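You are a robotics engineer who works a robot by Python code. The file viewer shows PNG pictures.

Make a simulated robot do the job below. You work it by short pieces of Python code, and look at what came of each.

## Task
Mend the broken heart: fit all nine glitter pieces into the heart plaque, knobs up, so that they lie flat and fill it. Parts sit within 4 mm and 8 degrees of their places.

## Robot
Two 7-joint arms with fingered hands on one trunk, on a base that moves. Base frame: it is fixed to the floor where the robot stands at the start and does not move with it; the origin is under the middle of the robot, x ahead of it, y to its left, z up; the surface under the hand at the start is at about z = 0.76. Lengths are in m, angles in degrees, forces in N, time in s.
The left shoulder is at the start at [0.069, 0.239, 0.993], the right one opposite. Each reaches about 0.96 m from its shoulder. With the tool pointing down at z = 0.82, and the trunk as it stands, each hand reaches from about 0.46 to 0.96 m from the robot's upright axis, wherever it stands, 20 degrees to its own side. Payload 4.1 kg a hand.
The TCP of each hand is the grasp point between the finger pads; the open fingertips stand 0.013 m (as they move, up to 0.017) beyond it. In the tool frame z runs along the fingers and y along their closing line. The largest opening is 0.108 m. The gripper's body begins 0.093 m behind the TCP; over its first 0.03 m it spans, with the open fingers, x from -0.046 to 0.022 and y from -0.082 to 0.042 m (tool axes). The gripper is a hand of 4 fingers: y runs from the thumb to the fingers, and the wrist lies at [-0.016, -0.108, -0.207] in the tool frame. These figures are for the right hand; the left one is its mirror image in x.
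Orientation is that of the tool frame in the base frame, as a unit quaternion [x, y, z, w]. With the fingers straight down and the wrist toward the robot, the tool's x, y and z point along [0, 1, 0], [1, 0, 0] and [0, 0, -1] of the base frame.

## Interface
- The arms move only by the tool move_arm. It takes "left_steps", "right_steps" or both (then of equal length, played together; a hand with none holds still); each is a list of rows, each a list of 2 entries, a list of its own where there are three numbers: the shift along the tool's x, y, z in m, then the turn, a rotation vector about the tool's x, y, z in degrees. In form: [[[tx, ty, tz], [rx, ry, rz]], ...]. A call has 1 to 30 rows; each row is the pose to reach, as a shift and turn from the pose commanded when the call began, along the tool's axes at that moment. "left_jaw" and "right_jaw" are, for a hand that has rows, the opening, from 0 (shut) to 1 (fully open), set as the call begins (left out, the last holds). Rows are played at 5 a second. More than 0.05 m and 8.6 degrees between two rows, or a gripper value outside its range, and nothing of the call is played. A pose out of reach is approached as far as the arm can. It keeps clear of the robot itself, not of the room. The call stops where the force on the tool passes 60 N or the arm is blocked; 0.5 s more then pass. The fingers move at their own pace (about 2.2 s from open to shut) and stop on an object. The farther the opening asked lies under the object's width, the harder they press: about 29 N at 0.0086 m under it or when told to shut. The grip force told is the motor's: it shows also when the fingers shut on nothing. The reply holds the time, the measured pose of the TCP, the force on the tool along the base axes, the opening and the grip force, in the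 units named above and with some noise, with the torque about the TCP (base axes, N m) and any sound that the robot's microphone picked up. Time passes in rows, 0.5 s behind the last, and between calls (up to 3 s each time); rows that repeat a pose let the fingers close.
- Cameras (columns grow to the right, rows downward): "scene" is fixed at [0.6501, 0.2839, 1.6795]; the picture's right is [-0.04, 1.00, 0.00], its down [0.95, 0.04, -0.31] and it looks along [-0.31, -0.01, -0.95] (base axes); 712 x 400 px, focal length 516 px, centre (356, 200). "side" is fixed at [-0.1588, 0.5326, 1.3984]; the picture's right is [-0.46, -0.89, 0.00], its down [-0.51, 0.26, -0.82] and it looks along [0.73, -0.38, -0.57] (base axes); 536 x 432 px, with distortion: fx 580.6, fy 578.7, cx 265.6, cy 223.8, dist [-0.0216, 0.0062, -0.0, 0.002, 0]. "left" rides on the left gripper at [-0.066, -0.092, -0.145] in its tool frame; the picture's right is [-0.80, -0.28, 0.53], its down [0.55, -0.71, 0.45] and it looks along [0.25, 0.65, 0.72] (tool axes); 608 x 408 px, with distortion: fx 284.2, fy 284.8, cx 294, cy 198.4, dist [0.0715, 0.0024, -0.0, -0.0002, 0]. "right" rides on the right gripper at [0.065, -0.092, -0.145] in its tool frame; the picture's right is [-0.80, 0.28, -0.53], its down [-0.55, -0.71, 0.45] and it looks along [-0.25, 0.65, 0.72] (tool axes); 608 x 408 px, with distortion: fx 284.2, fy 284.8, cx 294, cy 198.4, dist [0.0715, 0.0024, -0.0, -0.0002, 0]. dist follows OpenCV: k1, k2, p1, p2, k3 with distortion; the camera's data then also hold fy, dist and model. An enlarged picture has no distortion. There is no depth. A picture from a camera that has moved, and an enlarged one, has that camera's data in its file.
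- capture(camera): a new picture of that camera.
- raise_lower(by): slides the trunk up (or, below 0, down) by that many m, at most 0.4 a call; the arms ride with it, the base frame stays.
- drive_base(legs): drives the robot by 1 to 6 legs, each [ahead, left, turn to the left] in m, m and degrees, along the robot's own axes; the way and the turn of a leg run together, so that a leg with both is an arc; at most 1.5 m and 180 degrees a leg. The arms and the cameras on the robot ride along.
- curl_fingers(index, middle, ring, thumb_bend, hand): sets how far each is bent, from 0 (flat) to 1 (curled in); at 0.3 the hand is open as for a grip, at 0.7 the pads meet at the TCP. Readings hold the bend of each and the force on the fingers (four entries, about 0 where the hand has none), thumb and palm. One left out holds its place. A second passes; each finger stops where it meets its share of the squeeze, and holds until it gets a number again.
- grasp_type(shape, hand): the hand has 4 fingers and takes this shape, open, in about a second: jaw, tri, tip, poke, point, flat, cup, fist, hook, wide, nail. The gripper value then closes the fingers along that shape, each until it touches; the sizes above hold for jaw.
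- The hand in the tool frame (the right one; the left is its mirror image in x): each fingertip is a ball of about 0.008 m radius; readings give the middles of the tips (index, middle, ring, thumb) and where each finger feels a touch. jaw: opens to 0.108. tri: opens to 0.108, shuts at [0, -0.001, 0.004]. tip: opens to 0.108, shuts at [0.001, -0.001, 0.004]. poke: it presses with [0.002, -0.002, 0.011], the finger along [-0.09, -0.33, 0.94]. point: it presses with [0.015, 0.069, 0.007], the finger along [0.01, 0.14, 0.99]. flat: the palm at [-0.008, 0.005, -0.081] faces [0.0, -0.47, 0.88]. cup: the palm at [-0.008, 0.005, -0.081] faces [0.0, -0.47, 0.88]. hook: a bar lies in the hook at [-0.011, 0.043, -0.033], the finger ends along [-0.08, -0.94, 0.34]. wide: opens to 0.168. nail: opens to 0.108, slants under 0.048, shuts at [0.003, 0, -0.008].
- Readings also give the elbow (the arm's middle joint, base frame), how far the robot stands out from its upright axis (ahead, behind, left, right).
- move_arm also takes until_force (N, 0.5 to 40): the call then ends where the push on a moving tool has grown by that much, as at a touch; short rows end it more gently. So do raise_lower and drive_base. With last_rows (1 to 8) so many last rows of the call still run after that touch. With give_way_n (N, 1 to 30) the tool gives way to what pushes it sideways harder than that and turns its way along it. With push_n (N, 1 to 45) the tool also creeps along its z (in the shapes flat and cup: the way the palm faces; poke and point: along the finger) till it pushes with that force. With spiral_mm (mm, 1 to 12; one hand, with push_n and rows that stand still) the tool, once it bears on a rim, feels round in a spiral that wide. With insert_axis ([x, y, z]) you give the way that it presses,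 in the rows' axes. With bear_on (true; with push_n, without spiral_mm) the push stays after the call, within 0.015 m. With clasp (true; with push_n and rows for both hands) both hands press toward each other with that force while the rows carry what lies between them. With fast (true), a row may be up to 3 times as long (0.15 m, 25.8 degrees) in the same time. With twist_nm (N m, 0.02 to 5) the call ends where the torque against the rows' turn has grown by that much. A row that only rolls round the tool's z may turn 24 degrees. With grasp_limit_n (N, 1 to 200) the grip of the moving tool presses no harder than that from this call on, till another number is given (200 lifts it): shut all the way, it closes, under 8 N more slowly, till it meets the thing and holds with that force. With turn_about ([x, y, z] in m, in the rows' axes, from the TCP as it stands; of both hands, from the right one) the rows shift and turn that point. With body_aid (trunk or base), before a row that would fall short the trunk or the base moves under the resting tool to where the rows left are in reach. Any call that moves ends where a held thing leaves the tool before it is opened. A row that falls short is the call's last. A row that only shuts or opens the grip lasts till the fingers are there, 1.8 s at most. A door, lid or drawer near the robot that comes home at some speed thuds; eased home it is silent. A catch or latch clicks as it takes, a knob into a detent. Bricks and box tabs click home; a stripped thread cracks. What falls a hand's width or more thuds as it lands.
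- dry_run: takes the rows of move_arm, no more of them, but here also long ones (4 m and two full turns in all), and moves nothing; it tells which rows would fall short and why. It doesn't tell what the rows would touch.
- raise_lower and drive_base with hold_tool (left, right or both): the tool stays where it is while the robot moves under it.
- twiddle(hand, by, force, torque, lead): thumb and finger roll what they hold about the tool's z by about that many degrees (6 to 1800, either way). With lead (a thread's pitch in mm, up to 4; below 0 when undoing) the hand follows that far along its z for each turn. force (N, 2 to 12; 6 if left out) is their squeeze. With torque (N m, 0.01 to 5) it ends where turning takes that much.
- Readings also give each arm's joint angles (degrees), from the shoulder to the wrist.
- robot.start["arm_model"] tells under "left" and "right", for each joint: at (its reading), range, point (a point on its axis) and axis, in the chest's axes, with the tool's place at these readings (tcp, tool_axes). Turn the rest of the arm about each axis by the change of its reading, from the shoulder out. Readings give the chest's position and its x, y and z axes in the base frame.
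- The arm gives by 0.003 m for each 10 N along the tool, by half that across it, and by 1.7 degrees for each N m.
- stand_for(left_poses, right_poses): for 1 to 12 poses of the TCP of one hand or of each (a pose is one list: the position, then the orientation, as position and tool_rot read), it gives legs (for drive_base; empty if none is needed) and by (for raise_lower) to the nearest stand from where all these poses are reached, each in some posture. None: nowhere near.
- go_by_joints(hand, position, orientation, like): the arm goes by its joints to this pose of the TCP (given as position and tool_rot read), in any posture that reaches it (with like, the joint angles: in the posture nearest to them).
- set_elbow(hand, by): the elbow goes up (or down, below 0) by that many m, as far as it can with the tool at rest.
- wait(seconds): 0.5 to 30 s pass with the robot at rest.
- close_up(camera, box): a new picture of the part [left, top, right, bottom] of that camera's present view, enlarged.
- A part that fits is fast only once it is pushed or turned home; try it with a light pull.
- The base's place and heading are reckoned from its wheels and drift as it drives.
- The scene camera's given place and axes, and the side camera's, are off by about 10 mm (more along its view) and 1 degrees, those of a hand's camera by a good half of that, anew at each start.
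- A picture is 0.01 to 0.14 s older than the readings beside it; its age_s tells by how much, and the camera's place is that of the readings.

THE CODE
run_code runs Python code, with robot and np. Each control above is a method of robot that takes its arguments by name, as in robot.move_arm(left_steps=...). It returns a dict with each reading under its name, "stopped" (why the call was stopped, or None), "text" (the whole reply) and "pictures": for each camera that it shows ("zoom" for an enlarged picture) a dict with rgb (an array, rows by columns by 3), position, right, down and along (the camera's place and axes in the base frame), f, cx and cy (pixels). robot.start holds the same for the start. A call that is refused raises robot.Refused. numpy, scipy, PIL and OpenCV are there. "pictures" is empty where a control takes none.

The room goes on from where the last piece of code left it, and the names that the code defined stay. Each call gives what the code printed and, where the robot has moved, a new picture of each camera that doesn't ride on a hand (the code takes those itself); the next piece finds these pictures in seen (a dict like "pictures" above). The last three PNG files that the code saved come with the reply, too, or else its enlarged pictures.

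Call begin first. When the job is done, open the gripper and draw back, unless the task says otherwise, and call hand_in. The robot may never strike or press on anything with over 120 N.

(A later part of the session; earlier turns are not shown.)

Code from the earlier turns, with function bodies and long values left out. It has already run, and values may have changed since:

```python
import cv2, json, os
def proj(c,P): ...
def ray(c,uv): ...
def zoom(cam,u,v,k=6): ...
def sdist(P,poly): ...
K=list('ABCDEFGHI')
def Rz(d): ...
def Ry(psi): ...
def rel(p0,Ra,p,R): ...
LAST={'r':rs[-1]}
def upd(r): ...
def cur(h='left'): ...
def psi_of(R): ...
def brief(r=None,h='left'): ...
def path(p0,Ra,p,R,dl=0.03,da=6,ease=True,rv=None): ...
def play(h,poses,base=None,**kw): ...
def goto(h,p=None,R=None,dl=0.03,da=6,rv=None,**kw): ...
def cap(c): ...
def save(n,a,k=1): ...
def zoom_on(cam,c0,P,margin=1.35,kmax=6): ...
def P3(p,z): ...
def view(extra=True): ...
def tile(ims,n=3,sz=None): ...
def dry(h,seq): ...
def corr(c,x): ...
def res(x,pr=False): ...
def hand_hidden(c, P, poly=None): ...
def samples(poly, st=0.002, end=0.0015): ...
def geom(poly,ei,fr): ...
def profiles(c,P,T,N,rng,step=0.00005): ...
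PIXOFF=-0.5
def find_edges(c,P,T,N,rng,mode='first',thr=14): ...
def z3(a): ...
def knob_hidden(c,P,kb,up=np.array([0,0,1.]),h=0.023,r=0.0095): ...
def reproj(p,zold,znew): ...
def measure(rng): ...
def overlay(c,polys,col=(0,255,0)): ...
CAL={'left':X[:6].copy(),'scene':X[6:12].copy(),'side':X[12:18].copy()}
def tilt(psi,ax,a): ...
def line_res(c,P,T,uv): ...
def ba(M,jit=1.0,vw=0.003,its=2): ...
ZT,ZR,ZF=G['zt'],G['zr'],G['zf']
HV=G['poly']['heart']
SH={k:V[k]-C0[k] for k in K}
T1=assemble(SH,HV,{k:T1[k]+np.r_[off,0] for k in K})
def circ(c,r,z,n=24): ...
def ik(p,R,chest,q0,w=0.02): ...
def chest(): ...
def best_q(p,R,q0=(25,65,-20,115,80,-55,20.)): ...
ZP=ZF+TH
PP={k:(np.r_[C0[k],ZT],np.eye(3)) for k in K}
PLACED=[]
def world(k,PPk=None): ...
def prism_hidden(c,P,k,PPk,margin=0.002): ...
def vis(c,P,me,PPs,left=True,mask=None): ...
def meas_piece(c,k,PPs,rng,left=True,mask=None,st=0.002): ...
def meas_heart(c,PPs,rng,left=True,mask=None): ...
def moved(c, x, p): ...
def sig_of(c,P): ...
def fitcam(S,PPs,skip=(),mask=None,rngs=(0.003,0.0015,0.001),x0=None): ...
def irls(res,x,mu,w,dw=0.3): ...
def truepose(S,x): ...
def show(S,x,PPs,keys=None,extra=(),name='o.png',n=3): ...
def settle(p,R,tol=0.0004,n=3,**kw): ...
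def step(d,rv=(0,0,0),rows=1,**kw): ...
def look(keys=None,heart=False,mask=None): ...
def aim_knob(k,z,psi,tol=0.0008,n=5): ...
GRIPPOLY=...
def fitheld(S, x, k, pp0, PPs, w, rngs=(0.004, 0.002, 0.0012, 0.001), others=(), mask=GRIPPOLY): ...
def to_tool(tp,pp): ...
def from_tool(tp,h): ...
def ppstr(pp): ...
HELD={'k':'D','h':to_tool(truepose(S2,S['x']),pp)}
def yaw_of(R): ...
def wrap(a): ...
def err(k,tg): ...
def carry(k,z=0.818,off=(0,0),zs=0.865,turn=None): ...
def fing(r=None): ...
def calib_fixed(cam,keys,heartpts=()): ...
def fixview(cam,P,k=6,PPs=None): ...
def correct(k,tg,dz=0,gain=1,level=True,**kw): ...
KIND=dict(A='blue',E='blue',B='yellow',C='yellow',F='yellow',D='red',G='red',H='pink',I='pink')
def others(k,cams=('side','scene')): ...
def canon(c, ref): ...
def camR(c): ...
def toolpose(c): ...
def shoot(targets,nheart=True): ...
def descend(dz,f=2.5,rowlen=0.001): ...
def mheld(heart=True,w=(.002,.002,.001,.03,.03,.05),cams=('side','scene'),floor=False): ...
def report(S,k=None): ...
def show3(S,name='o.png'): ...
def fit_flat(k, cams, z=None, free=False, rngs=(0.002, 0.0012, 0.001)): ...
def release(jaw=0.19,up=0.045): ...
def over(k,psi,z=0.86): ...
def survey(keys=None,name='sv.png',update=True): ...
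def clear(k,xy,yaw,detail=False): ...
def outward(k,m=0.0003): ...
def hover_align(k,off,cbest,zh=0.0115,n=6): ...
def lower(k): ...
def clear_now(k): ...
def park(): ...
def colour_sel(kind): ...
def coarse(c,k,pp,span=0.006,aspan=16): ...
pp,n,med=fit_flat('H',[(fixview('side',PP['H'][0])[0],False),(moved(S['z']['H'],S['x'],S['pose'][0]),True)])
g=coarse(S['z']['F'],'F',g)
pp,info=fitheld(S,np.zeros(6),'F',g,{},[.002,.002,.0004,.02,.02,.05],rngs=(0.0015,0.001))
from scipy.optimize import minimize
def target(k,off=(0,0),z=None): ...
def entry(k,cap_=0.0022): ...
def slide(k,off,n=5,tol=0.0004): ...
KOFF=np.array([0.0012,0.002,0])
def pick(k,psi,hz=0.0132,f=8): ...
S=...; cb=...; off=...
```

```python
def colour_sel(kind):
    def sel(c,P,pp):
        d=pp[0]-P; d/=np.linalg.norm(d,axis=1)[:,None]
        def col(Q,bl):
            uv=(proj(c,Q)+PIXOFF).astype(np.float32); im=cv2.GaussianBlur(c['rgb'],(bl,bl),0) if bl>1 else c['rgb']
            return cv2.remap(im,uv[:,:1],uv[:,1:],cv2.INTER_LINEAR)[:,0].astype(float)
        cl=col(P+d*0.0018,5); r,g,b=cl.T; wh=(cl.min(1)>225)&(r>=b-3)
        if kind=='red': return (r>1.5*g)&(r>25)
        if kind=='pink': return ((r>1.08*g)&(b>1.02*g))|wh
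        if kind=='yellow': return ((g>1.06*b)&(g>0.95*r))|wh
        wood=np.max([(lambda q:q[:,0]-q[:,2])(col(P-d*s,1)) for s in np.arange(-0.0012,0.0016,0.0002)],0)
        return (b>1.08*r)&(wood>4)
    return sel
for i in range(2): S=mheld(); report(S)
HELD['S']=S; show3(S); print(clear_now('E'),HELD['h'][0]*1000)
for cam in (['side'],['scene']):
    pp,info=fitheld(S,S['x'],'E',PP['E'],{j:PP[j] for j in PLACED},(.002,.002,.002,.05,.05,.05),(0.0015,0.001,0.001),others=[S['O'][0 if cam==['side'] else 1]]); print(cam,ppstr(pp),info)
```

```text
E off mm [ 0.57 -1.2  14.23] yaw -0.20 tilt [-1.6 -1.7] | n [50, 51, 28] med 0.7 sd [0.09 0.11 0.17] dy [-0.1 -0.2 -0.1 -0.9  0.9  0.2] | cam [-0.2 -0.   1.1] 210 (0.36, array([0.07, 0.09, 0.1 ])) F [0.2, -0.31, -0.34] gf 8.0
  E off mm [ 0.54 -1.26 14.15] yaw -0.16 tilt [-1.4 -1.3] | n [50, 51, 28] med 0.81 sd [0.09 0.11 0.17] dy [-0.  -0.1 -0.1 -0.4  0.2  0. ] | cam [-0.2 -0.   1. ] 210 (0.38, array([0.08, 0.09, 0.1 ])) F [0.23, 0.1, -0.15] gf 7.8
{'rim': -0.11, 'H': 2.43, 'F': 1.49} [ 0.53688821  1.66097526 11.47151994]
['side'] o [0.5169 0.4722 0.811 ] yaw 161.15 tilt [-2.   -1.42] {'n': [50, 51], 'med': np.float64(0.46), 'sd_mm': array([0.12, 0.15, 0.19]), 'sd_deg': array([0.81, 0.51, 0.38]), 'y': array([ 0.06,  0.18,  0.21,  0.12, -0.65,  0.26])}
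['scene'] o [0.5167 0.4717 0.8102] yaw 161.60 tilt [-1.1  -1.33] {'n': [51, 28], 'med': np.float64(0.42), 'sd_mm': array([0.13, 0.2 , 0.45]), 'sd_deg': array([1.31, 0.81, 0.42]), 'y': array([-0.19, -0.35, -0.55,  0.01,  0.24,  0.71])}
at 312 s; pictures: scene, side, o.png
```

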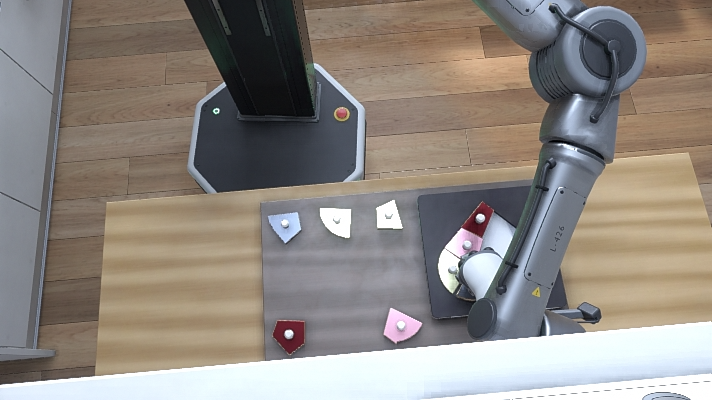

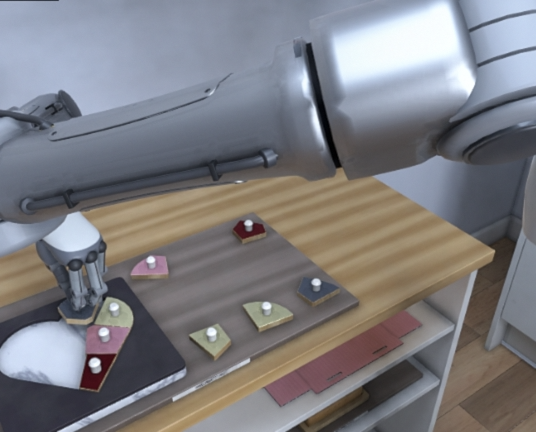

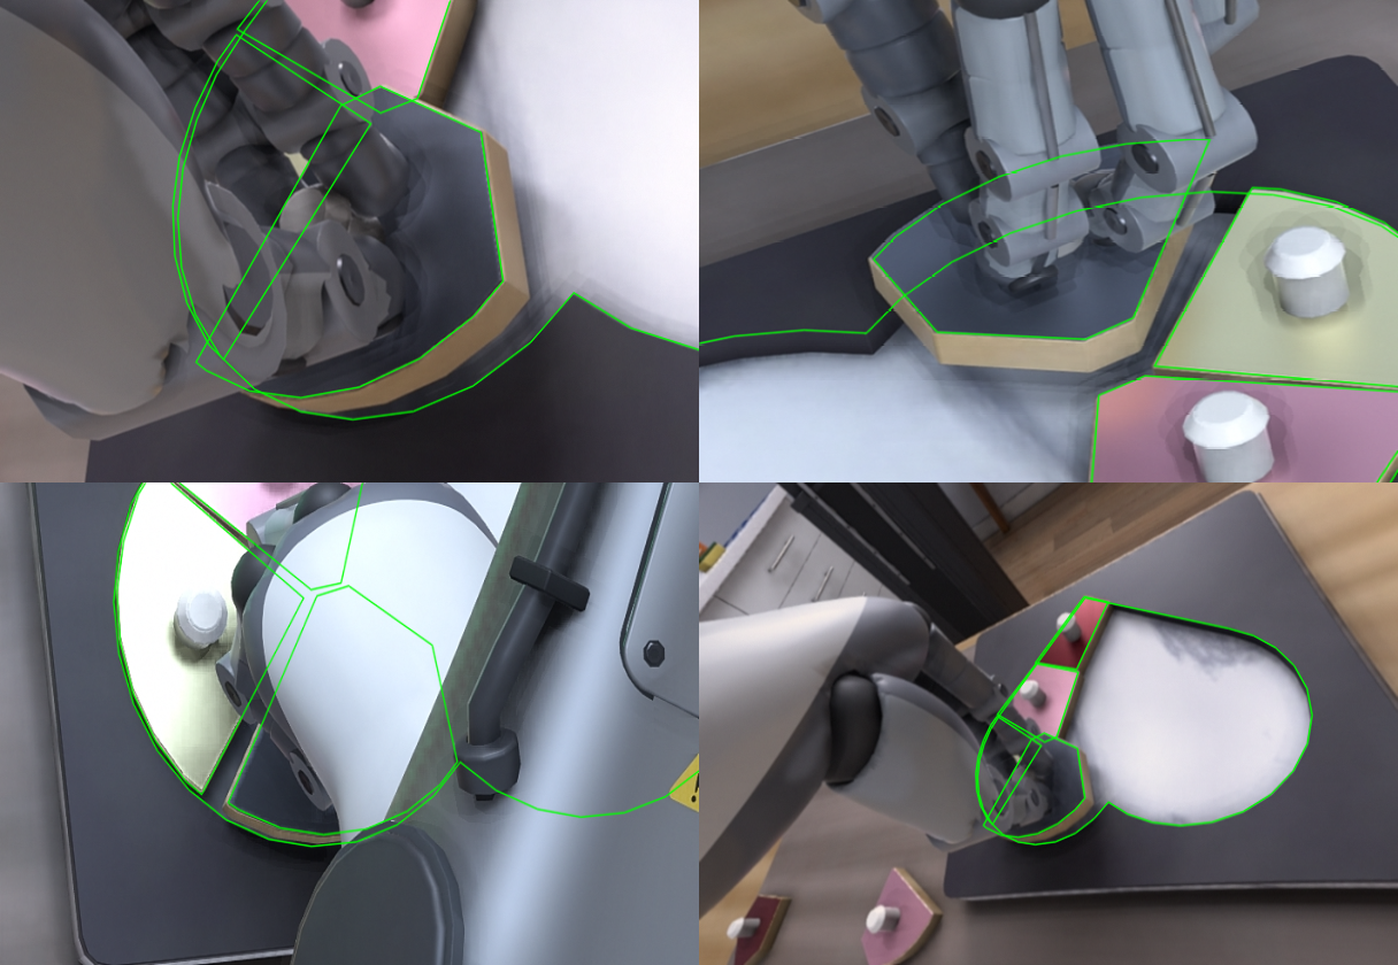

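```python
if hover_align('E',off,cb) and lower('E'): print(slide('E',outward('E')))
show3(HELD['S'])
```

```text
E off mm [-0.68 -0.81 11.96] yaw -0.96 tilt [-0.3 -0.7] | n [50, 52, 28] med 0.8 sd [0.09 0.12 0.16] dy [ 0.1  0.1  0.1  0.4 -0.8  0.2] | cam [-0.7  0.2  0.3] 200 (0.35, array([0.08, 0.09, 0.1 ])) F [0.09, -0.2, -0.4] gf 7.8
     clear {'rim': 1.53, 'H': 1.27, 'F': 1.37}
  descend: stopped in row 14 (left  F [0.1, 0.0, 0.5]
  E off mm [-0.48 -1.03 -0.42] yaw -1.70 tilt [-0.1 -0.4] | n [51, 52, 28] med 0.3 sd [0.09 0.1  0.15] dy [ 0.2  0.  -0.2 -0.4  0.3 -0.7] | cam [-0.2 -0.3  0.6] 190 (0.37, array([0.08, 0.08, 0.1 ])) F [-0.09, 0.35, 0.73] gf 8.2
     clear {'rim': 1.41, 'H': 1.48, 'F': 1.5}
  E off mm [ 0.55 -0.18 -0.39] yaw -0.88 tilt [-0.2 -0.7] | n [50, 52, 27] med 0.37 sd [0.09 0.11 0.15] dy [-0.1  0.2  0.   0.5  0.  -0.6] | cam [-0.4  0.4  0.1] 204 (0.35, array([0.08, 0.08, 0.1 ])) F [-0.38, -0.2, 0.95] gf 8.3
     clear {'rim': 0.22, 'H': 2.58, 'F': 2.5} None
  E off mm [-0.18 -0.2  -0.43] yaw -0.11 tilt [-0.1 -0.8] | n [50, 52, 28] med 0.46 sd [0.09 0.11 0.15] dy [-0.1 -0.1 -0.1  0.1  0.  -0.2] | cam [0.3 0.4 0.2] 205 (0.36, array([0.08, 0.08, 0.1 ])) F [0.52, 0.3, 0.64] gf 7.8
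     clear {'rim': 0.83, 'H': 1.73, 'F': 1.81} None
  E off mm [ 0.42 -0.34 -0.37] yaw -0.37 tilt [-0.3 -0.6] | n [50, 52, 27] med 0.31 sd [0.09 0.11 0.15] dy [-0.2 -0.   0.  -0.2 -0.2 -0.2] | cam [-0.8  0.4  1. ] 206 (0.35, array([0.08, 0.08, 0.1 ])) F [-0.76, 0.92, 0.83] gf 7.6
     clear {'rim': 0.28, 'H': 2.34, 'F': 2.09} None
True
at 322 s; pictures: scene, side, o.png
```

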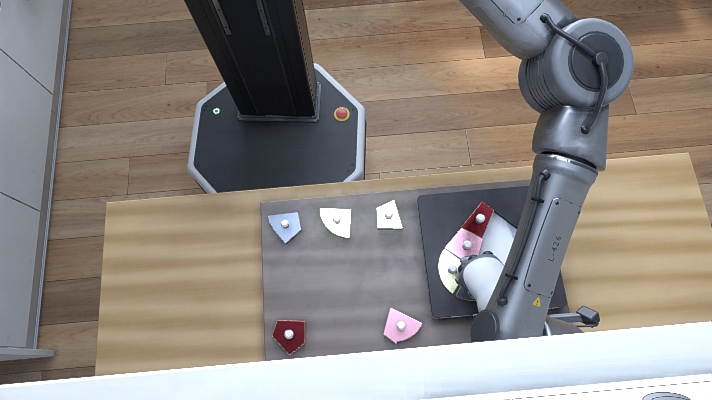

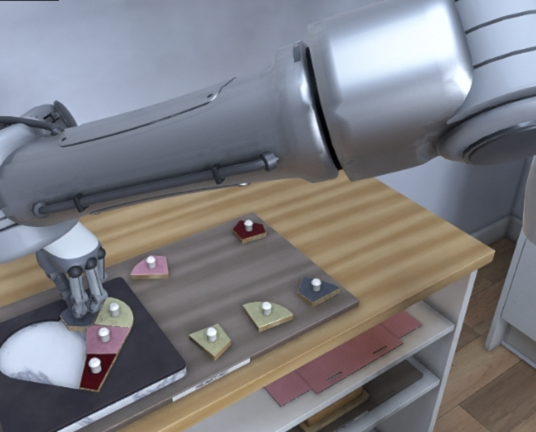

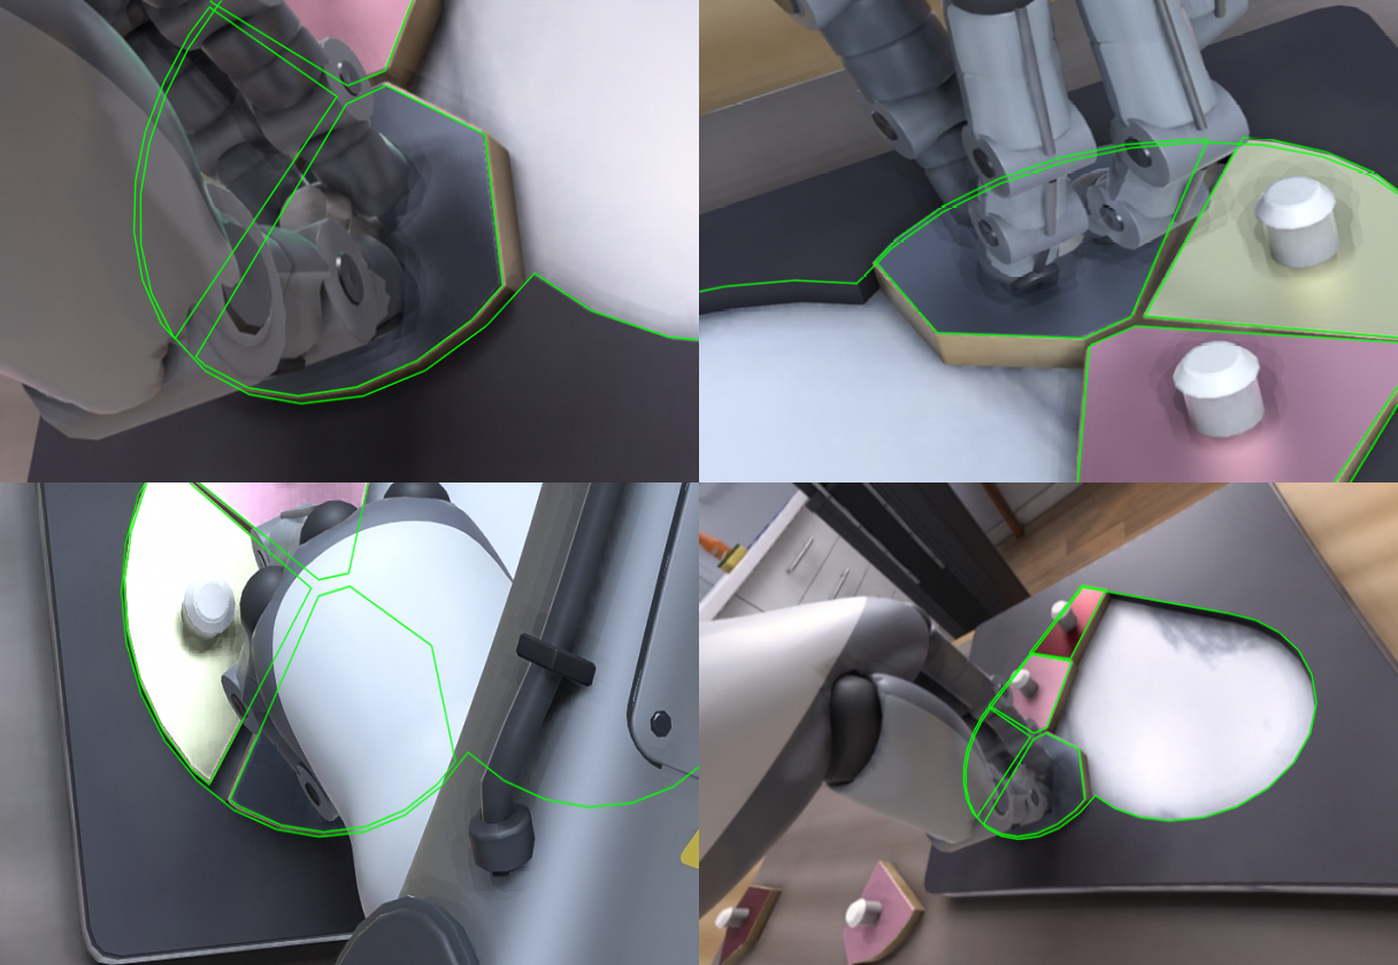

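```python
def release(up=0.045):
    k=HELD['k']; step((0,0,0.0014),rows=2)
    step((0,0,0.0008),rows=3,left_jaw=0.105); fing()
    step((0,0,0.0015),rows=3,left_jaw=0.19); fing()
    step((0,0,0.012),rows=4); step((0,0,up-0.015),rows=4); HELD.clear(); PLACED.append(k); PP[k]=(np.r_[PP[k][0][:2],ZP],Rz(yaw_of(PP[k][1])))
    upd(robot.move_arm(left_steps=[[[0,0,0],[0,0,0]]]*2,left_jaw=0.3)); return k
release(); park(); brief(); survey()
```

```text
tips [[-9.9, 9.8, 4.5], [9.2, 13.2, 4.5], [0.7, -14.8, 2.8]] ff [0.0, 0.1, 0.0, 0.0, 0.6, 0.1] touch [None, None, None, [-0.0039, -0.0138, 0.0105]] gf 0.0 open 0.01
   tips [[-10.8, 18.1, 4.0], [9.0, 17.5, 4.7], [0.9, -18.3, 3.5]] ff [0.0, 0.1, 0.0, 0.0, 0.1, 0.1] touch None gf 0.0 open 0.0209
left p [0.5604 0.2204 0.8791] psi -59.8 z-axis [-0.    -0.006 -1.   ] F [1.4, -0.7, -0.5] open 0.0315 gf 0.0 q [37.4, 64.6, -55.5, 119.0, 66.9, -45.9, -1.6] elb [0.2647, 0.554, 1.1392] chest z 1.2576 stopped None
    ["left joints allow a turn about the tool's z of: [190.0, -100.0]"]
  survey D off mm [-0.36 -0.12] yaw -0.82 moved [0.03 0.01] [112] 0.24 
  survey H off mm [-1.27  0.7 ] yaw -2.64 moved [-0.05 -0.07] [122] 0.72 
  survey F off mm [-2.34 -1.33] yaw -4.98 moved [ 0.02 -0.17] [105] 0.5 
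  survey E off mm [ 0.15 -1.05] yaw -2.61 moved [-0.26 -0.71] [70] 0.65
at 335 s; pictures: scene, side, sv.png
```

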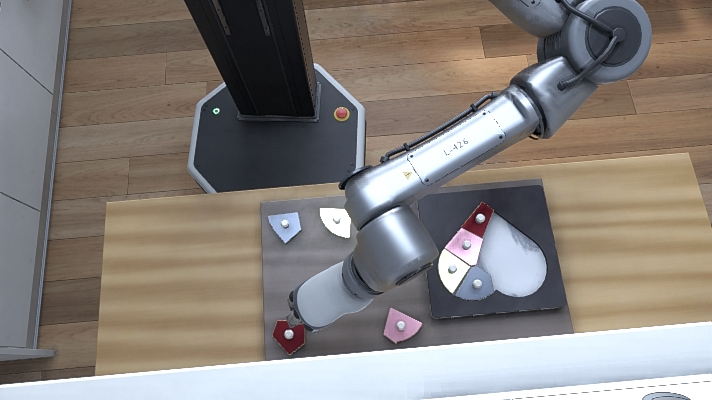

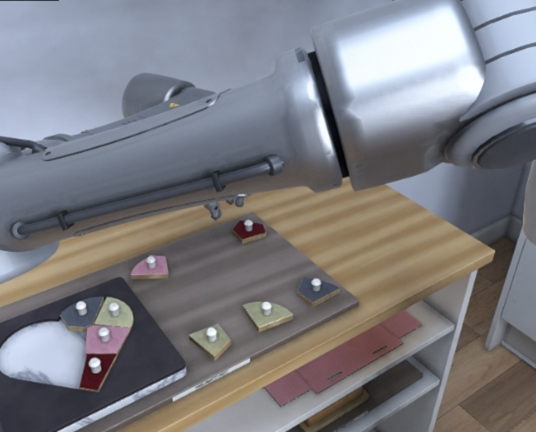

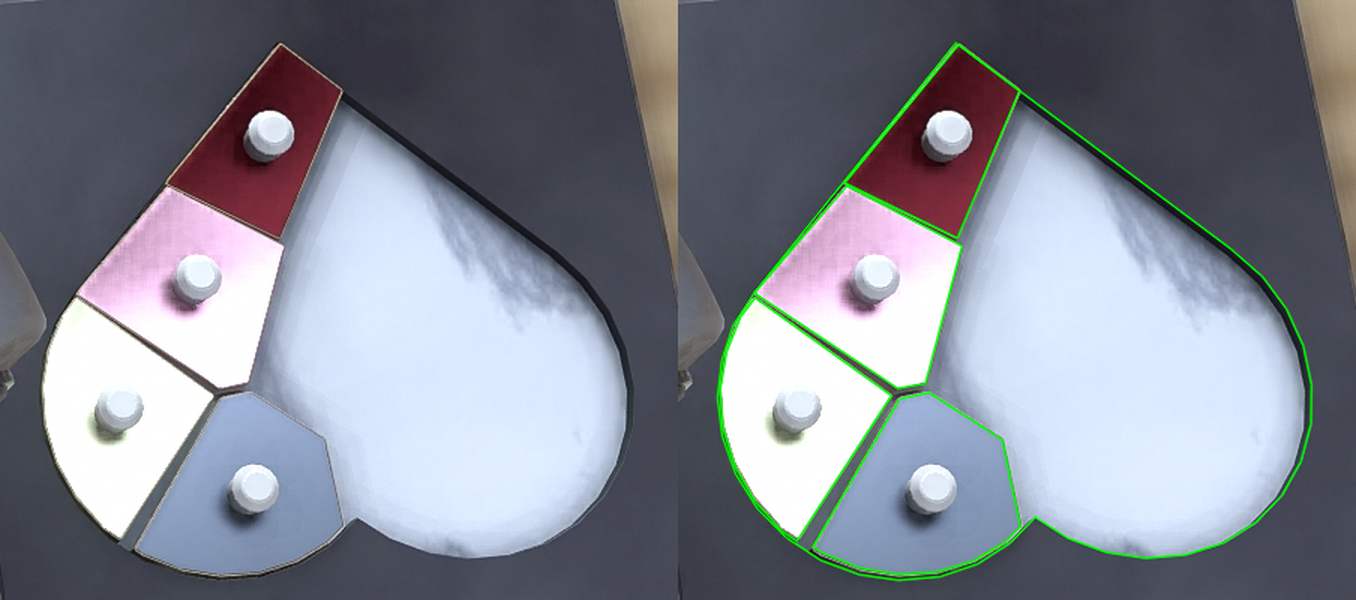

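```python
r=upd(robot.grasp_type(shape='poke',hand='left')); print(r['left_fingertips'],r['left_opening'],r['left_shape'])
POKE=np.array([-0.002,-0.002,0.011]); KH=0.0165
def rest_look(keys=None):
    S=shoot({k:PP[k] for k in (keys or K)},True); x,n,st=fitcam(S,PP,mask=GRIPPOLY); S['x']=x; S['true']=truepose(S,x); return S
goto('left',np.r_[PP['F'][0][:2],0.87],Ry(-95)); goto('left',np.r_[PP['F'][0][:2],ZP+KH+0.011+0.010],Ry(-95),dl=0.012); brief()
S=rest_look(); pt,Rt=S['true']; tip=np.array(LAST['r']['left_fingertips'][0]); print(S['x']*1000,pt+Rt@tip-PP['F'][0],pt+Rt@POKE-PP['F'][0])
c=moved(S['full'],S['x'],S['pose'][0]); uv=proj(c,pt+Rt@tip); z=moved(corr(zoom('left',uv[0],uv[1],3),CAL['left']),S['x'],S['pose'][0])
def ball(c,p,r=0.008):
    a=np.linspace(0,2*np.pi,24,endpoint=False); d=p-c['position']; d/=np.linalg.norm(d); u=np.cross(d,[0,0,1]); u/=np.linalg.norm(u); v=np.cross(d,u); return p+r*(np.cos(a)[:,None]*u+np.sin(a)[:,None]*v)
zs=fixview('side',PP['F'][0]+[0,0,0.02],4)[0]
save('o.png',tile([overlay(z,[ball(z,pt+Rt@tip),world('F')]),overlay(zs,[ball(zs,pt+Rt@tip),world('F')])],2,(608,430)),1.3)
```

```text
[[-0.0021, 0.0054, 0.0055], [0.0107, -0.004, -0.0454], [0.0276, -0.0083, -0.0528], [-0.0059, -0.0016, -0.0436]] 0.0 poke
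left p [0.4927 0.43   0.8347] psi -94.9 z-axis [-0.006 -0.002 -1.   ] F [-0.5, 0.4, -0.2] open 0.0 gf 0.2 q [29.8, 75.8, -47.7, 96.6, 115.8, -64.2, -84.2] elb [0.2063, 0.5912, 1.1888] chest z 1.2643 stopped None
    ["left joints allow a turn about the tool's z of: [130.0, -40.0]"]
[-0.27455362  0.33377683 -0.51270944 -1.20061601  1.27623668  0.22452085] [-0.00108859 -0.00168438  0.03456953] [-0.00059376  0.0007592   0.02666168]
at 341 s; pictures: scene, side, o.png
```

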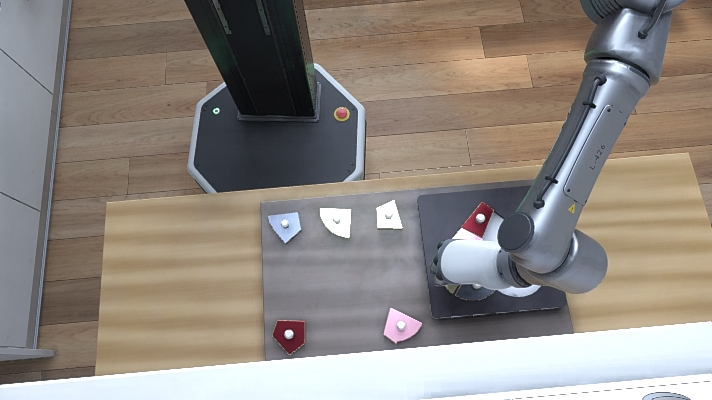

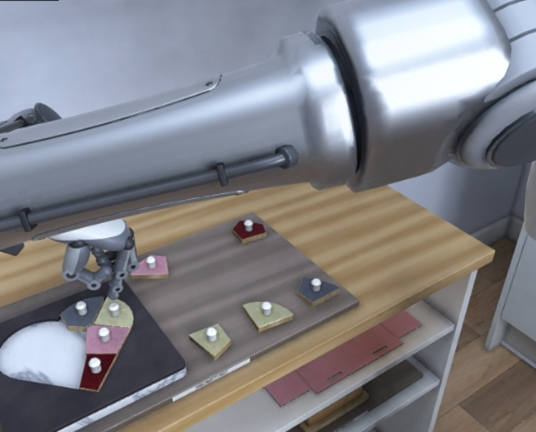

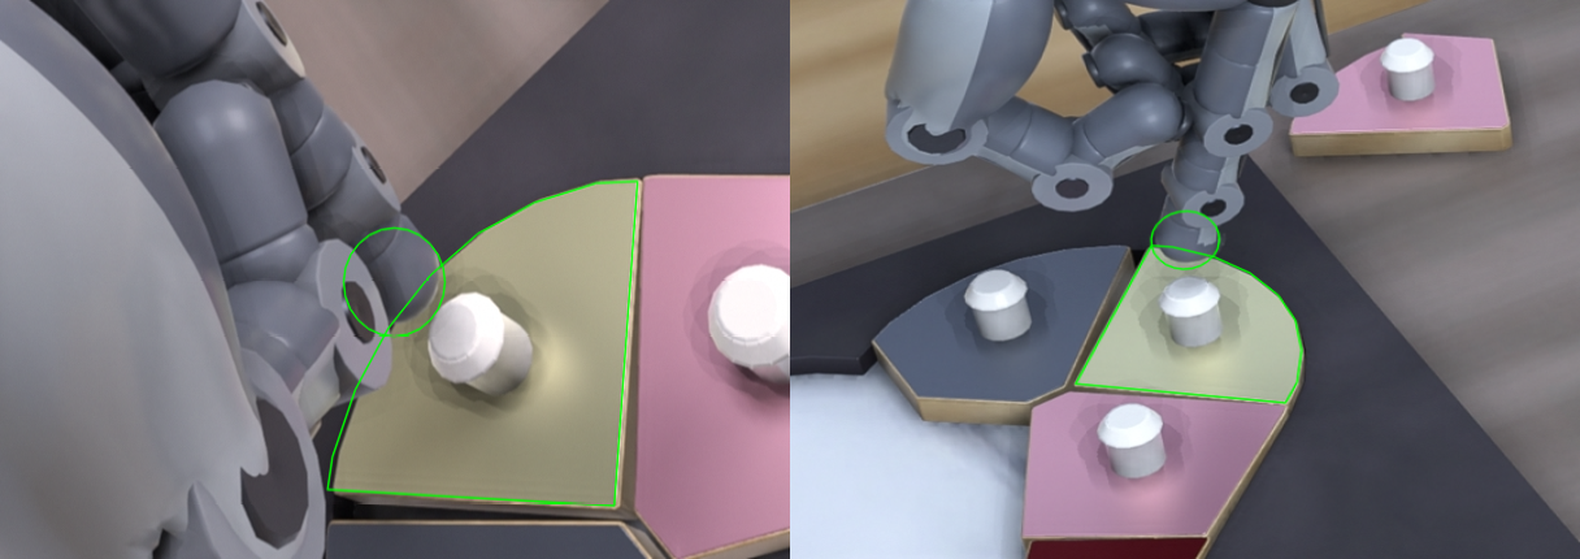

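```python
def offs(k): tg=target(k); return ((PP[k][0]-tg[0])[:2]*1000).round(2),round(float(wrap(yaw_of(PP[k][1])-yaw_of(tg[1]))),2)
def refit(keys,cams=('side','scene'),rngs=(0.002,0.0012,0.001),quiet=False):
    S=shoot(PP,True)
    for it in range(2):
        x,n,st=fitcam(S,PP,skip=keys if it==0 else (),mask=GRIPPOLY); S['x']=x; S['true']=truepose(S,x)
        if it==0: S['fx']={k:[fixview(cam,PP[k][0])[0] for cam in cams] for k in keys}
        for k in keys:
            cs=[(z,False) for z in S['fx'][k]]+([(moved(S['z'][k],x,S['pose'][0]),True)] if k in S['z'] else [])
            pp,nn,med=fit_flat(k,cs,rngs=rngs); PP[k]=pp
            if it==1 and not quiet: print('   ',k,offs(k),nn,med)
    return S
def show_rest(S,k,name='o.png'):
    cs=([moved(S['z'][k],S['x'],S['pose'][0])] if k in S['z'] else [])+S['fx'][k]
    save(name,tile([overlay(c,[world(j) for j in PLACED]+[P3(HV,ZR)]) for c in cs],3,(608,420)))
S=refit(['F','H','E'])
pt,Rt=S['true']; e=PP['F'][0]-(pt+Rt@np.array([-0.002,0.0055,0.0055])); step(np.r_[e[:2],-0.006],rows=3)
r=descend(0.010,f=2.5); fing(); S=refit(['F']); print(S['r']['left_mean force'],S['true'][0][2]-ZP)
r=step((0,0,-0.0006),rows=1); S=refit(['F']); print(S['r']['left_mean force']); fing()
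e=(target('F',outward('F',0.0005))[0]-PP['F'][0])[:2]
r=step(np.r_[e,0],rows=4,until_force=4); print(r['stopped']); S=refit(['F','H','E']); print(S['r']['left_mean force']); fing()
show_rest(S,'F')
```

```text
F (array([-1.97, -1.12]), -4.47) [101, 17, 70] 0.58
    H (array([-1.22,  0.66]), -2.26) [113, 41, 122] 0.45
    E (array([ 0.25, -0.8 ]), -1.91) [70, 45, 71] 0.65
  descend: stopped in row 8 (left h F [-0.4, 0.7, -0.6]
   tips [[-2.9, -1.0, 1.9], [9.9, -3.9, -51.3], [-5.6, -3.4, -43.3]] ff [0.0, 0.0, 0.1, 0.1, 0.0, 0.0] touch None gf 0.0 open 0.0
    F (array([-1.97, -1.18]), -4.23) [93, 12, 59] 0.68
[0.16, -0.37, 0.73] 0.026634279818725015
    F (array([-1.98, -1.18]), -4.22) [93, 12, 59] 0.67
[-0.05, 0.08, -0.29]
   tips [[-2.9, -1.0, 1.9], [9.9, -3.9, -51.3], [-5.6, -3.4, -43.3]] ff [0.0, 0.0, 0.0, 0.0, 0.0, 0.0] touch None gf 0.2 open 0.0
None
    F (array([-1.84, -1.26]), -4.17) [94, 13, 63] 0.82
    H (array([-1.15,  0.62]), -2.31) [113, 56, 122] 0.36
    E (array([ 0.32, -0.75]), -1.78) [64, 37, 65] 0.7
[-0.04, 0.28, 1.44]
   tips [[-2.9, -1.0, 1.9], [9.9, -3.9, -51.3], [-5.6, -3.4, -43.3]] ff [1.0, 0.0, 0.0, 0.0, 0.0, 0.0] touch [[-0.0049, 0.0039, 0.0115], None, None, None] gf 0.0 open 0.0
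at 348 s; pictures: scene, side, o.png
```

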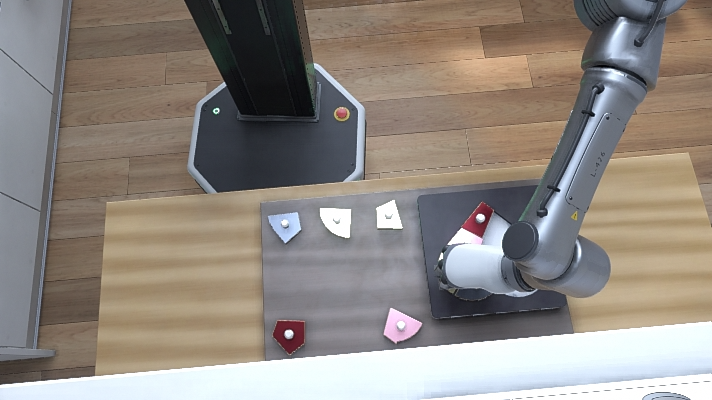

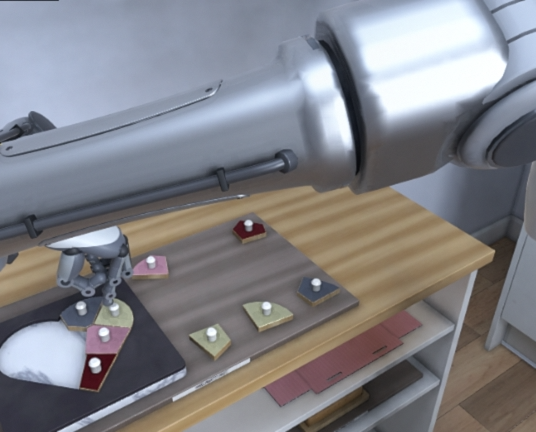

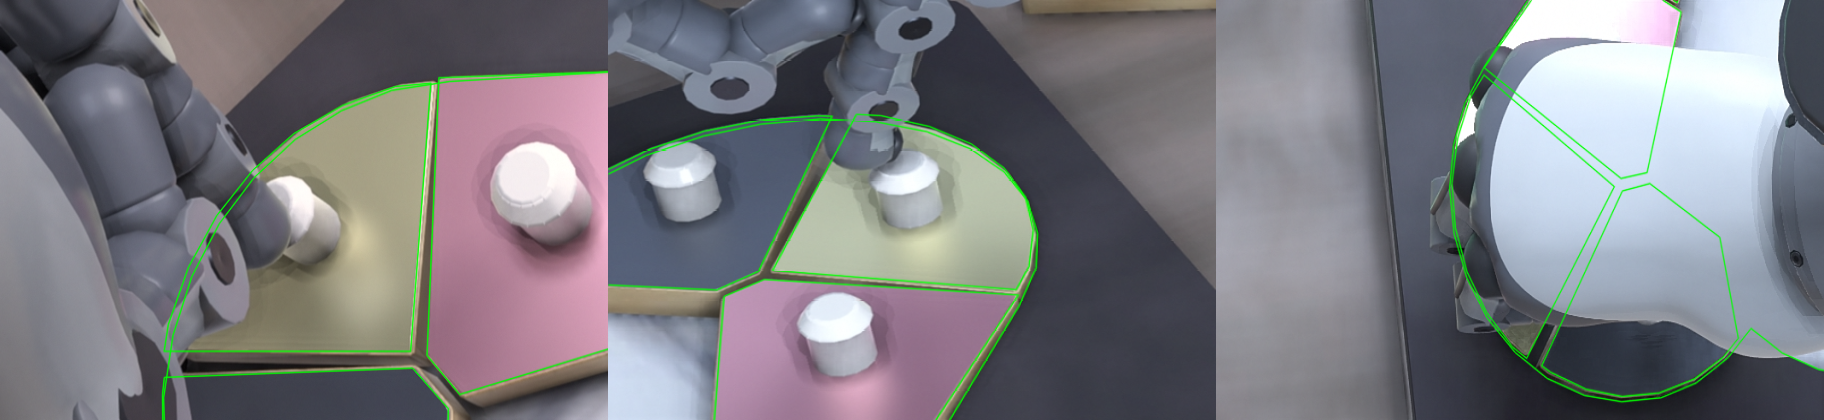

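```python
step((0,0,0.004),rows=2); fing()
S=refit(['F'],quiet=True); pt,Rt=S['true']; tip=np.array(LAST['r']['left_fingertips'][0])+[0,0.002,0]
e=PP['F'][0]-(pt+Rt@tip); print(e); step(np.r_[e[:2],0],rows=3)
r=descend(0.007,f=2.5); fing(); S=refit(['F']); print(S['r']['left_mean force'],S['true'][0][2]-ZP)
for i in range(3):
    if S['r']['left_mean force'][2]>1.3: break
    r=step((0,0,-0.0006),rows=1); S=refit(['F']); print(S['r']['left_mean force']); fing()
e=(target('F',outward('F',0.0005))[0]-PP['F'][0])[:2]
r=step(np.r_[e,0],rows=4,until_force=4); print(r['stopped']); S=refit(['F','H','E']); print(S['r']['left_mean force']); fing()
show_rest(S,'F')
```

```text
tips [[-2.3, 2.3, 3.5], [9.9, -3.9, -51.3], [-5.6, -3.4, -43.3]] ff [0.0, 0.0, 0.0, 0.0, 0.1, 0.0] touch None gf 0.1 open 0.0
[-0.00082802 -0.00394924 -0.02648448]
  descend: stopped in row 6 (left h F [0.1, 0.4, -0.2]
   tips [[-2.2, 0.4, 3.1], [9.9, -3.9, -51.3], [-5.6, -3.4, -43.3]] ff [0.4, 0.0, 0.0, 0.0, 0.1, 0.1] touch [[-0.0046, 0.0041, 0.0123], None, None, None] gf 0.3 open 0.0
    F (array([-1.77, -1.15]), -4.39) [96, 8, 68] 0.61
[0.29, 0.08, 0.38] 0.02713905990946075
    F (array([-1.78, -1.11]), -4.4) [96, 8, 68] 0.59
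[0.33, 0.39, 0.68]
   tips [[-1.9, 0.5, 3.1], [9.9, -3.9, -51.3], [-5.6, -3.4, -43.3]] ff [0.1, 0.0, 0.0, 0.1, 0.0, 0.0] touch None gf 0.0 open 0.0
    F (array([-1.74, -1.12]), -4.38) [96, 8, 68] 0.66
[0.11, -0.26, 3.01]
   tips [[-3.4, 0.5, 2.4], [9.9, -3.9, -51.3], [-5.6, -3.4, -43.3]] ff [2.8, 0.0, 0.1, 0.0, 0.0, 0.0] touch [[-0.0061, 0.0025, 0.0121], None, None, None] gf 0.0 open 0.0
None
    F (array([-1.33, -1.16]), -4.01) [97, 8, 69] 0.65
    H (array([-1.13,  0.59]), -2.3) [113, 59, 122] 0.36
    E (array([ 0.3 , -0.78]), -1.78) [70, 36, 69] 0.77
[-1.33, 0.67, 3.56]
   tips [[-1.7, 0.4, 3.4], [9.9, -3.9, -51.3], [-5.6, -3.4, -43.3]] ff [3.6, 0.1, 0.0, 0.0, 0.0, 0.2] touch [[-0.005, 0.0034, 0.012], None, None, None] gf 0.1 open 0.0
at 356 s; pictures: scene, side, o.png
```

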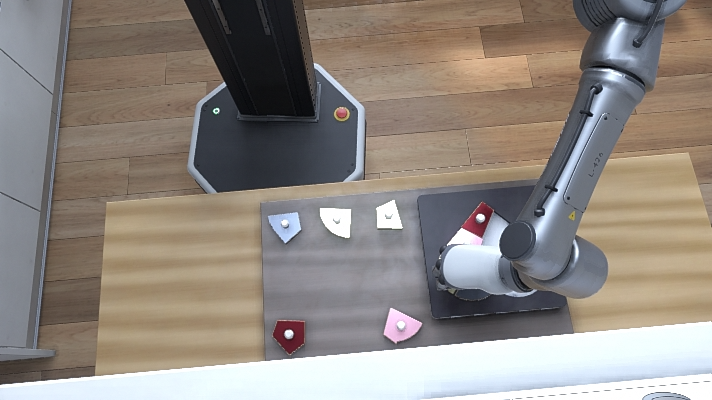

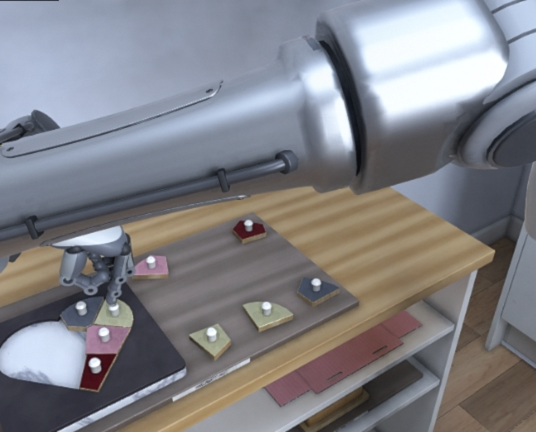

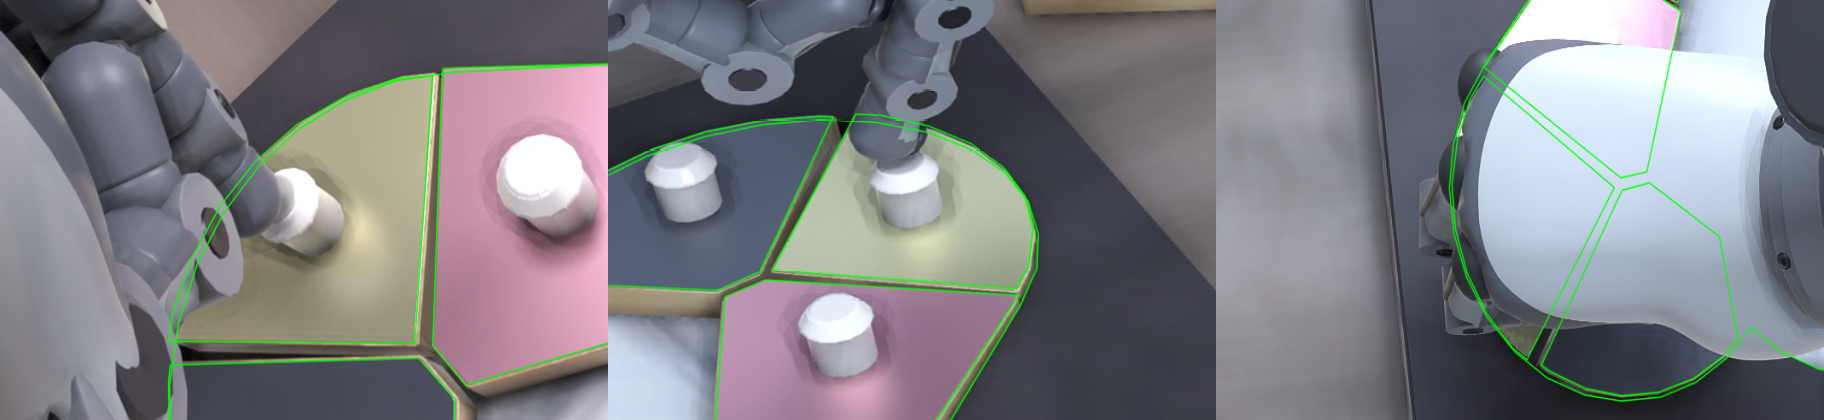

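```python
for i in range(4):
    e=(target('F',outward('F',0.0006))[0]-PP['F'][0])[:2]
    if np.linalg.norm(e)<0.0004: break
    d=e/np.linalg.norm(e)*min(np.linalg.norm(e),0.0012)
    r=step(np.r_[d,0],rows=2,until_force=4); S=refit(['F']); print(d,r['stopped'],S['r']['left_mean force']); fing()
S=refit(['F','H','E']); show_rest(S,'F')
```

```text
F (array([-1.37, -1.16]), -3.94) [95, 6, 68] 0.7
[0.00111769 0.00043676] None [0.18, 0.41, 1.37]
   tips [[-3.1, -0.9, 2.6], [9.9, -3.9, -51.3], [-5.6, -3.4, -43.3]] ff [1.9, 0.1, 0.0, 0.0, 0.0, 0.1] touch [[-0.005, 0.0039, 0.0116], None, None, None] gf 0.1 open 0.0
    F (array([-1.17, -1.16]), -3.9) [96, 6, 70] 0.67
[0.00112235 0.00042465] None [-0.34, 0.15, 1.44]
   tips [[-1.9, 0.4, 2.9], [9.9, -3.9, -51.3], [-5.6, -3.4, -43.3]] ff [1.2, 0.1, 0.0, 0.1, 0.0, 0.0] touch [[-0.0053, 0.004, 0.0119], None, None, None] gf 0.1 open 0.0
    F (array([-1.04, -0.99]), -3.75) [96, 6, 71] 0.58
[0.00110211 0.00047472] None [-0.45, 0.07, 1.57]
   tips [[-3.3, -1.5, 3.1], [9.9, -3.9, -51.3], [-5.6, -3.4, -43.3]] ff [1.6, 0.1, 0.0, 0.0, 0.0, 0.1] touch [[-0.0047, 0.0038, 0.0111], None, None, None] gf 0.0 open 0.0
    F (array([-0.89, -1.06]), -3.44) [96, 7, 75] 0.7
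[0.00113411 0.00039217] None [-0.75, 0.32, 1.68]
   tips [[-2.0, 1.2, 3.8], [9.9, -3.9, -51.3], [-5.6, -3.4, -43.3]] ff [1.6, 0.1, 0.0, 0.0, 0.0, 0.0] touch [[-0.0046, 0.0065, 0.0118], None, None, None] gf 0.0 open 0.0
    F (array([-0.82, -1.14]), -3.38) [98, 7, 73] 0.7
    H (array([-1.13,  0.59]), -2.34) [113, 65, 122] 0.37
    E (array([ 0.32, -0.76]), -1.67) [70, 30, 70] 0.63
at 362 s; pictures: scene, side, o.png
```

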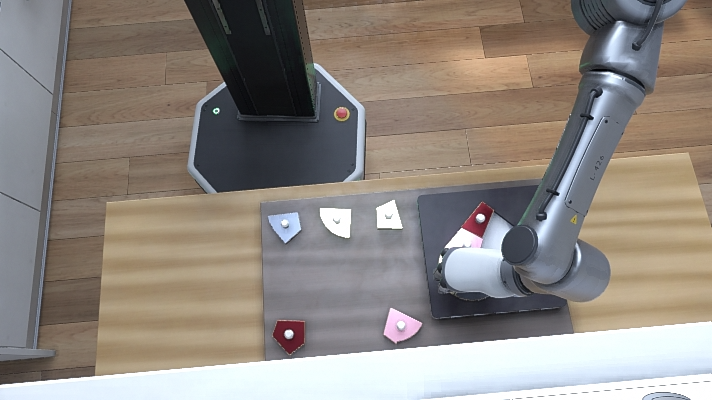

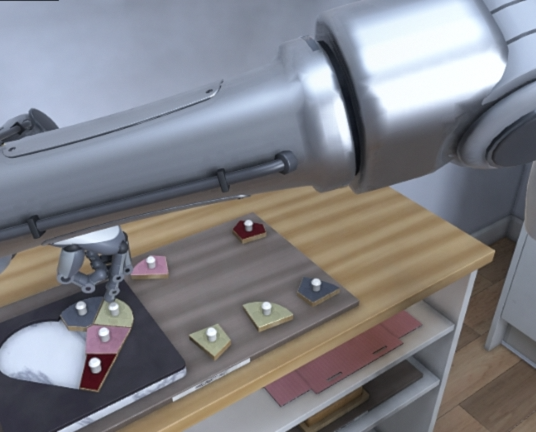

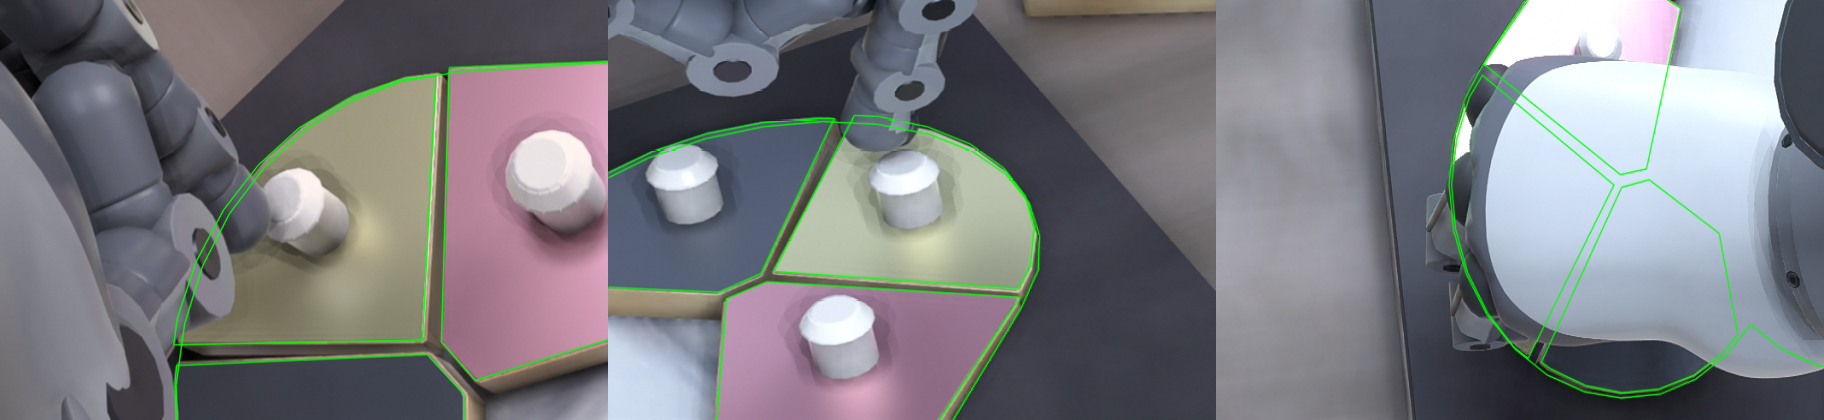

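```python
TIP=np.array([-0.0025,0.001,0.003])
def edge_pt(k,i,t):
    p,tt,n=geom(SH[k],np.array([i]),np.array([t])); o_,R=PP[k]; return (z3(p)@R.T+o_)[0],(z3(n)@R.T)[0]
def tip_to(P,z,psi=None):
    S=shoot(PP,True); x,n,st=fitcam(S,PP,mask=GRIPPOLY); pt,Rt=truepose(S,x); e=np.r_[(P-Rt@TIP)[:2],z]-pt
    return step(e,rows=max(2,int(np.linalg.norm(e)/0.004)+1),until_force=3)
step((0,0,0.012),rows=3)
P,n=edge_pt('H',0,0.25); print(P,n)
tip_to(P+n*0.016,ZP+KH+0.022); tip_to(P+n*0.016,ZP+0.016); r=tip_to(P+n*0.015,ZF+0.0142); print(r['stopped']); fing()
S=refit(['H']); print(S['true'][0][2]-ZF)
for i in range(8):
    r=step(-n*(0.002 if i<2 else 0.001),rows=2,until_force=2.5); S=refit(['H']); print(r['stopped'],S['r']['left_mean force']); fing()
    if r['stopped'] or np.linalg.norm(S['r']['left_mean force'])>1.3 or offs('H')[1]>-0.3: break
S=refit(['H','F','E','D']); show_rest(S,'H')
```

```text
[0.44670071 0.48371753 0.79666051] [ 2.77792145e-01  9.60641204e-01 -3.36203783e-05]
None
   tips [[-2.7, -2.2, 3.6], [9.9, -3.9, -51.3], [-6.3, -4.0, -43.8]] ff [0.1, 0.0, 0.1, 0.0, 0.0, 0.0] touch None gf 0.1 open 0.0
    H (array([-0.96,  0.79]), -2.42) [113, 86, 36] 0.75
0.014029978888892125
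    H (array([-0.95,  0.83]), -2.55) [113, 82, 36] 0.81
None [-0.27, 0.35, 0.08]
   tips [[-2.7, -2.2, 3.6], [9.9, -3.9, -51.3], [-6.3, -4.0, -43.8]] ff [0.1, 0.0, 0.1, 0.0, 0.0, 0.0] touch None gf 0.1 open 0.0
    H (array([-0.93,  0.85]), -2.63) [110, 78, 38] 0.81
None [-0.33, -0.18, 0.08]
   tips [[-2.7, -2.2, 3.6], [9.9, -3.9, -51.3], [-6.3, -4.0, -43.8]] ff [0.0, 0.0, 0.0, 0.1, 0.0, 0.0] touch None gf 0.1 open 0.0
    H (array([-0.92,  0.77]), -2.6) [107, 78, 40] 0.82
None [0.44, 0.07, 0.0]
   tips [[-2.7, -2.2, 3.6], [9.9, -3.9, -51.3], [-6.3, -4.0, -43.8]] ff [0.1, 0.1, 0.0, 0.0, 0.1, 0.0] touch None gf 0.2 open 0.0
    H (array([-0.97,  0.85]), -2.62) [108, 77, 44] 0.82
None [-0.28, -0.11, -0.06]
   tips [[-2.7, -2.2, 3.6], [9.9, -3.9, -51.3], [-6.3, -4.0, -43.8]] ff [0.0, 0.0, 0.0, 0.0, 0.0, 0.1] touch None gf 0.1 open 0.0
    H (array([-0.94,  0.84]), -2.62) [108, 77, 44] 0.76
None [0.35, 0.75, 0.01]
   tips [[-2.7, -2.2, 3.6], [9.9, -3.9, -51.3], [-6.3, -4.0, -43.8]] ff [0.0, 0.0, 0.0, 0.0, 0.0, 0.0] touch None gf 0.1 open 0.0
    H (array([-0.95,  0.76]), -2.64) [103, 76, 42] 0.8
None [0.2, 0.09, 0.18]
   tips [[-2.7, -2.2, 3.6], [9.9, -3.9, -51.3], [-6.3, -4.0, -43.8]] ff [0.1, 0.1, 0.0, 0.1, 0.0, 0.0] touch None gf 0.0 open 0.0
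    H (array([-1.2 ,  0.55]), -1.93) [95, 75, 36] 0.87
None [-0.26, 0.03, -0.02]
   tips [[-2.7, -2.2, 3.6], [9.9, -3.9, -51.3], [-6.3, -4.0, -43.8]] ff [0.1, 0.0, 0.0, 0.0, 0.0, 0.1] touch None gf 0.0 open 0.0
    H (array([-0.84, -0.32]), -0.96) [91, 75, 37] 0.82
None [-0.06, 1.94, 0.48]
   tips [[-3.4, -1.0, 2.4], [9.9, -3.9, -51.3], [-5.7, -2.9, -44.0]] ff [1.3, 0.0, 0.0, 0.0, 0.0, 0.0] touch [[-0.0066, 0.005, 0.0077], None, None, None] gf 0.1 open 0.0
    H (array([-0.8 , -0.27]), -1.03) [88, 75, 38] 0.72
    F (array([-1.56, -1.18]), -2.75) [75, 108] 0.86
    E (array([ 0.17, -0.95]), -2.09) [12, 73] 0.41
    D (array([-0.56, -0.12]), -0.74) [112, 76, 99] 0.27
at 383 s; pictures: scene, side, o.png
```

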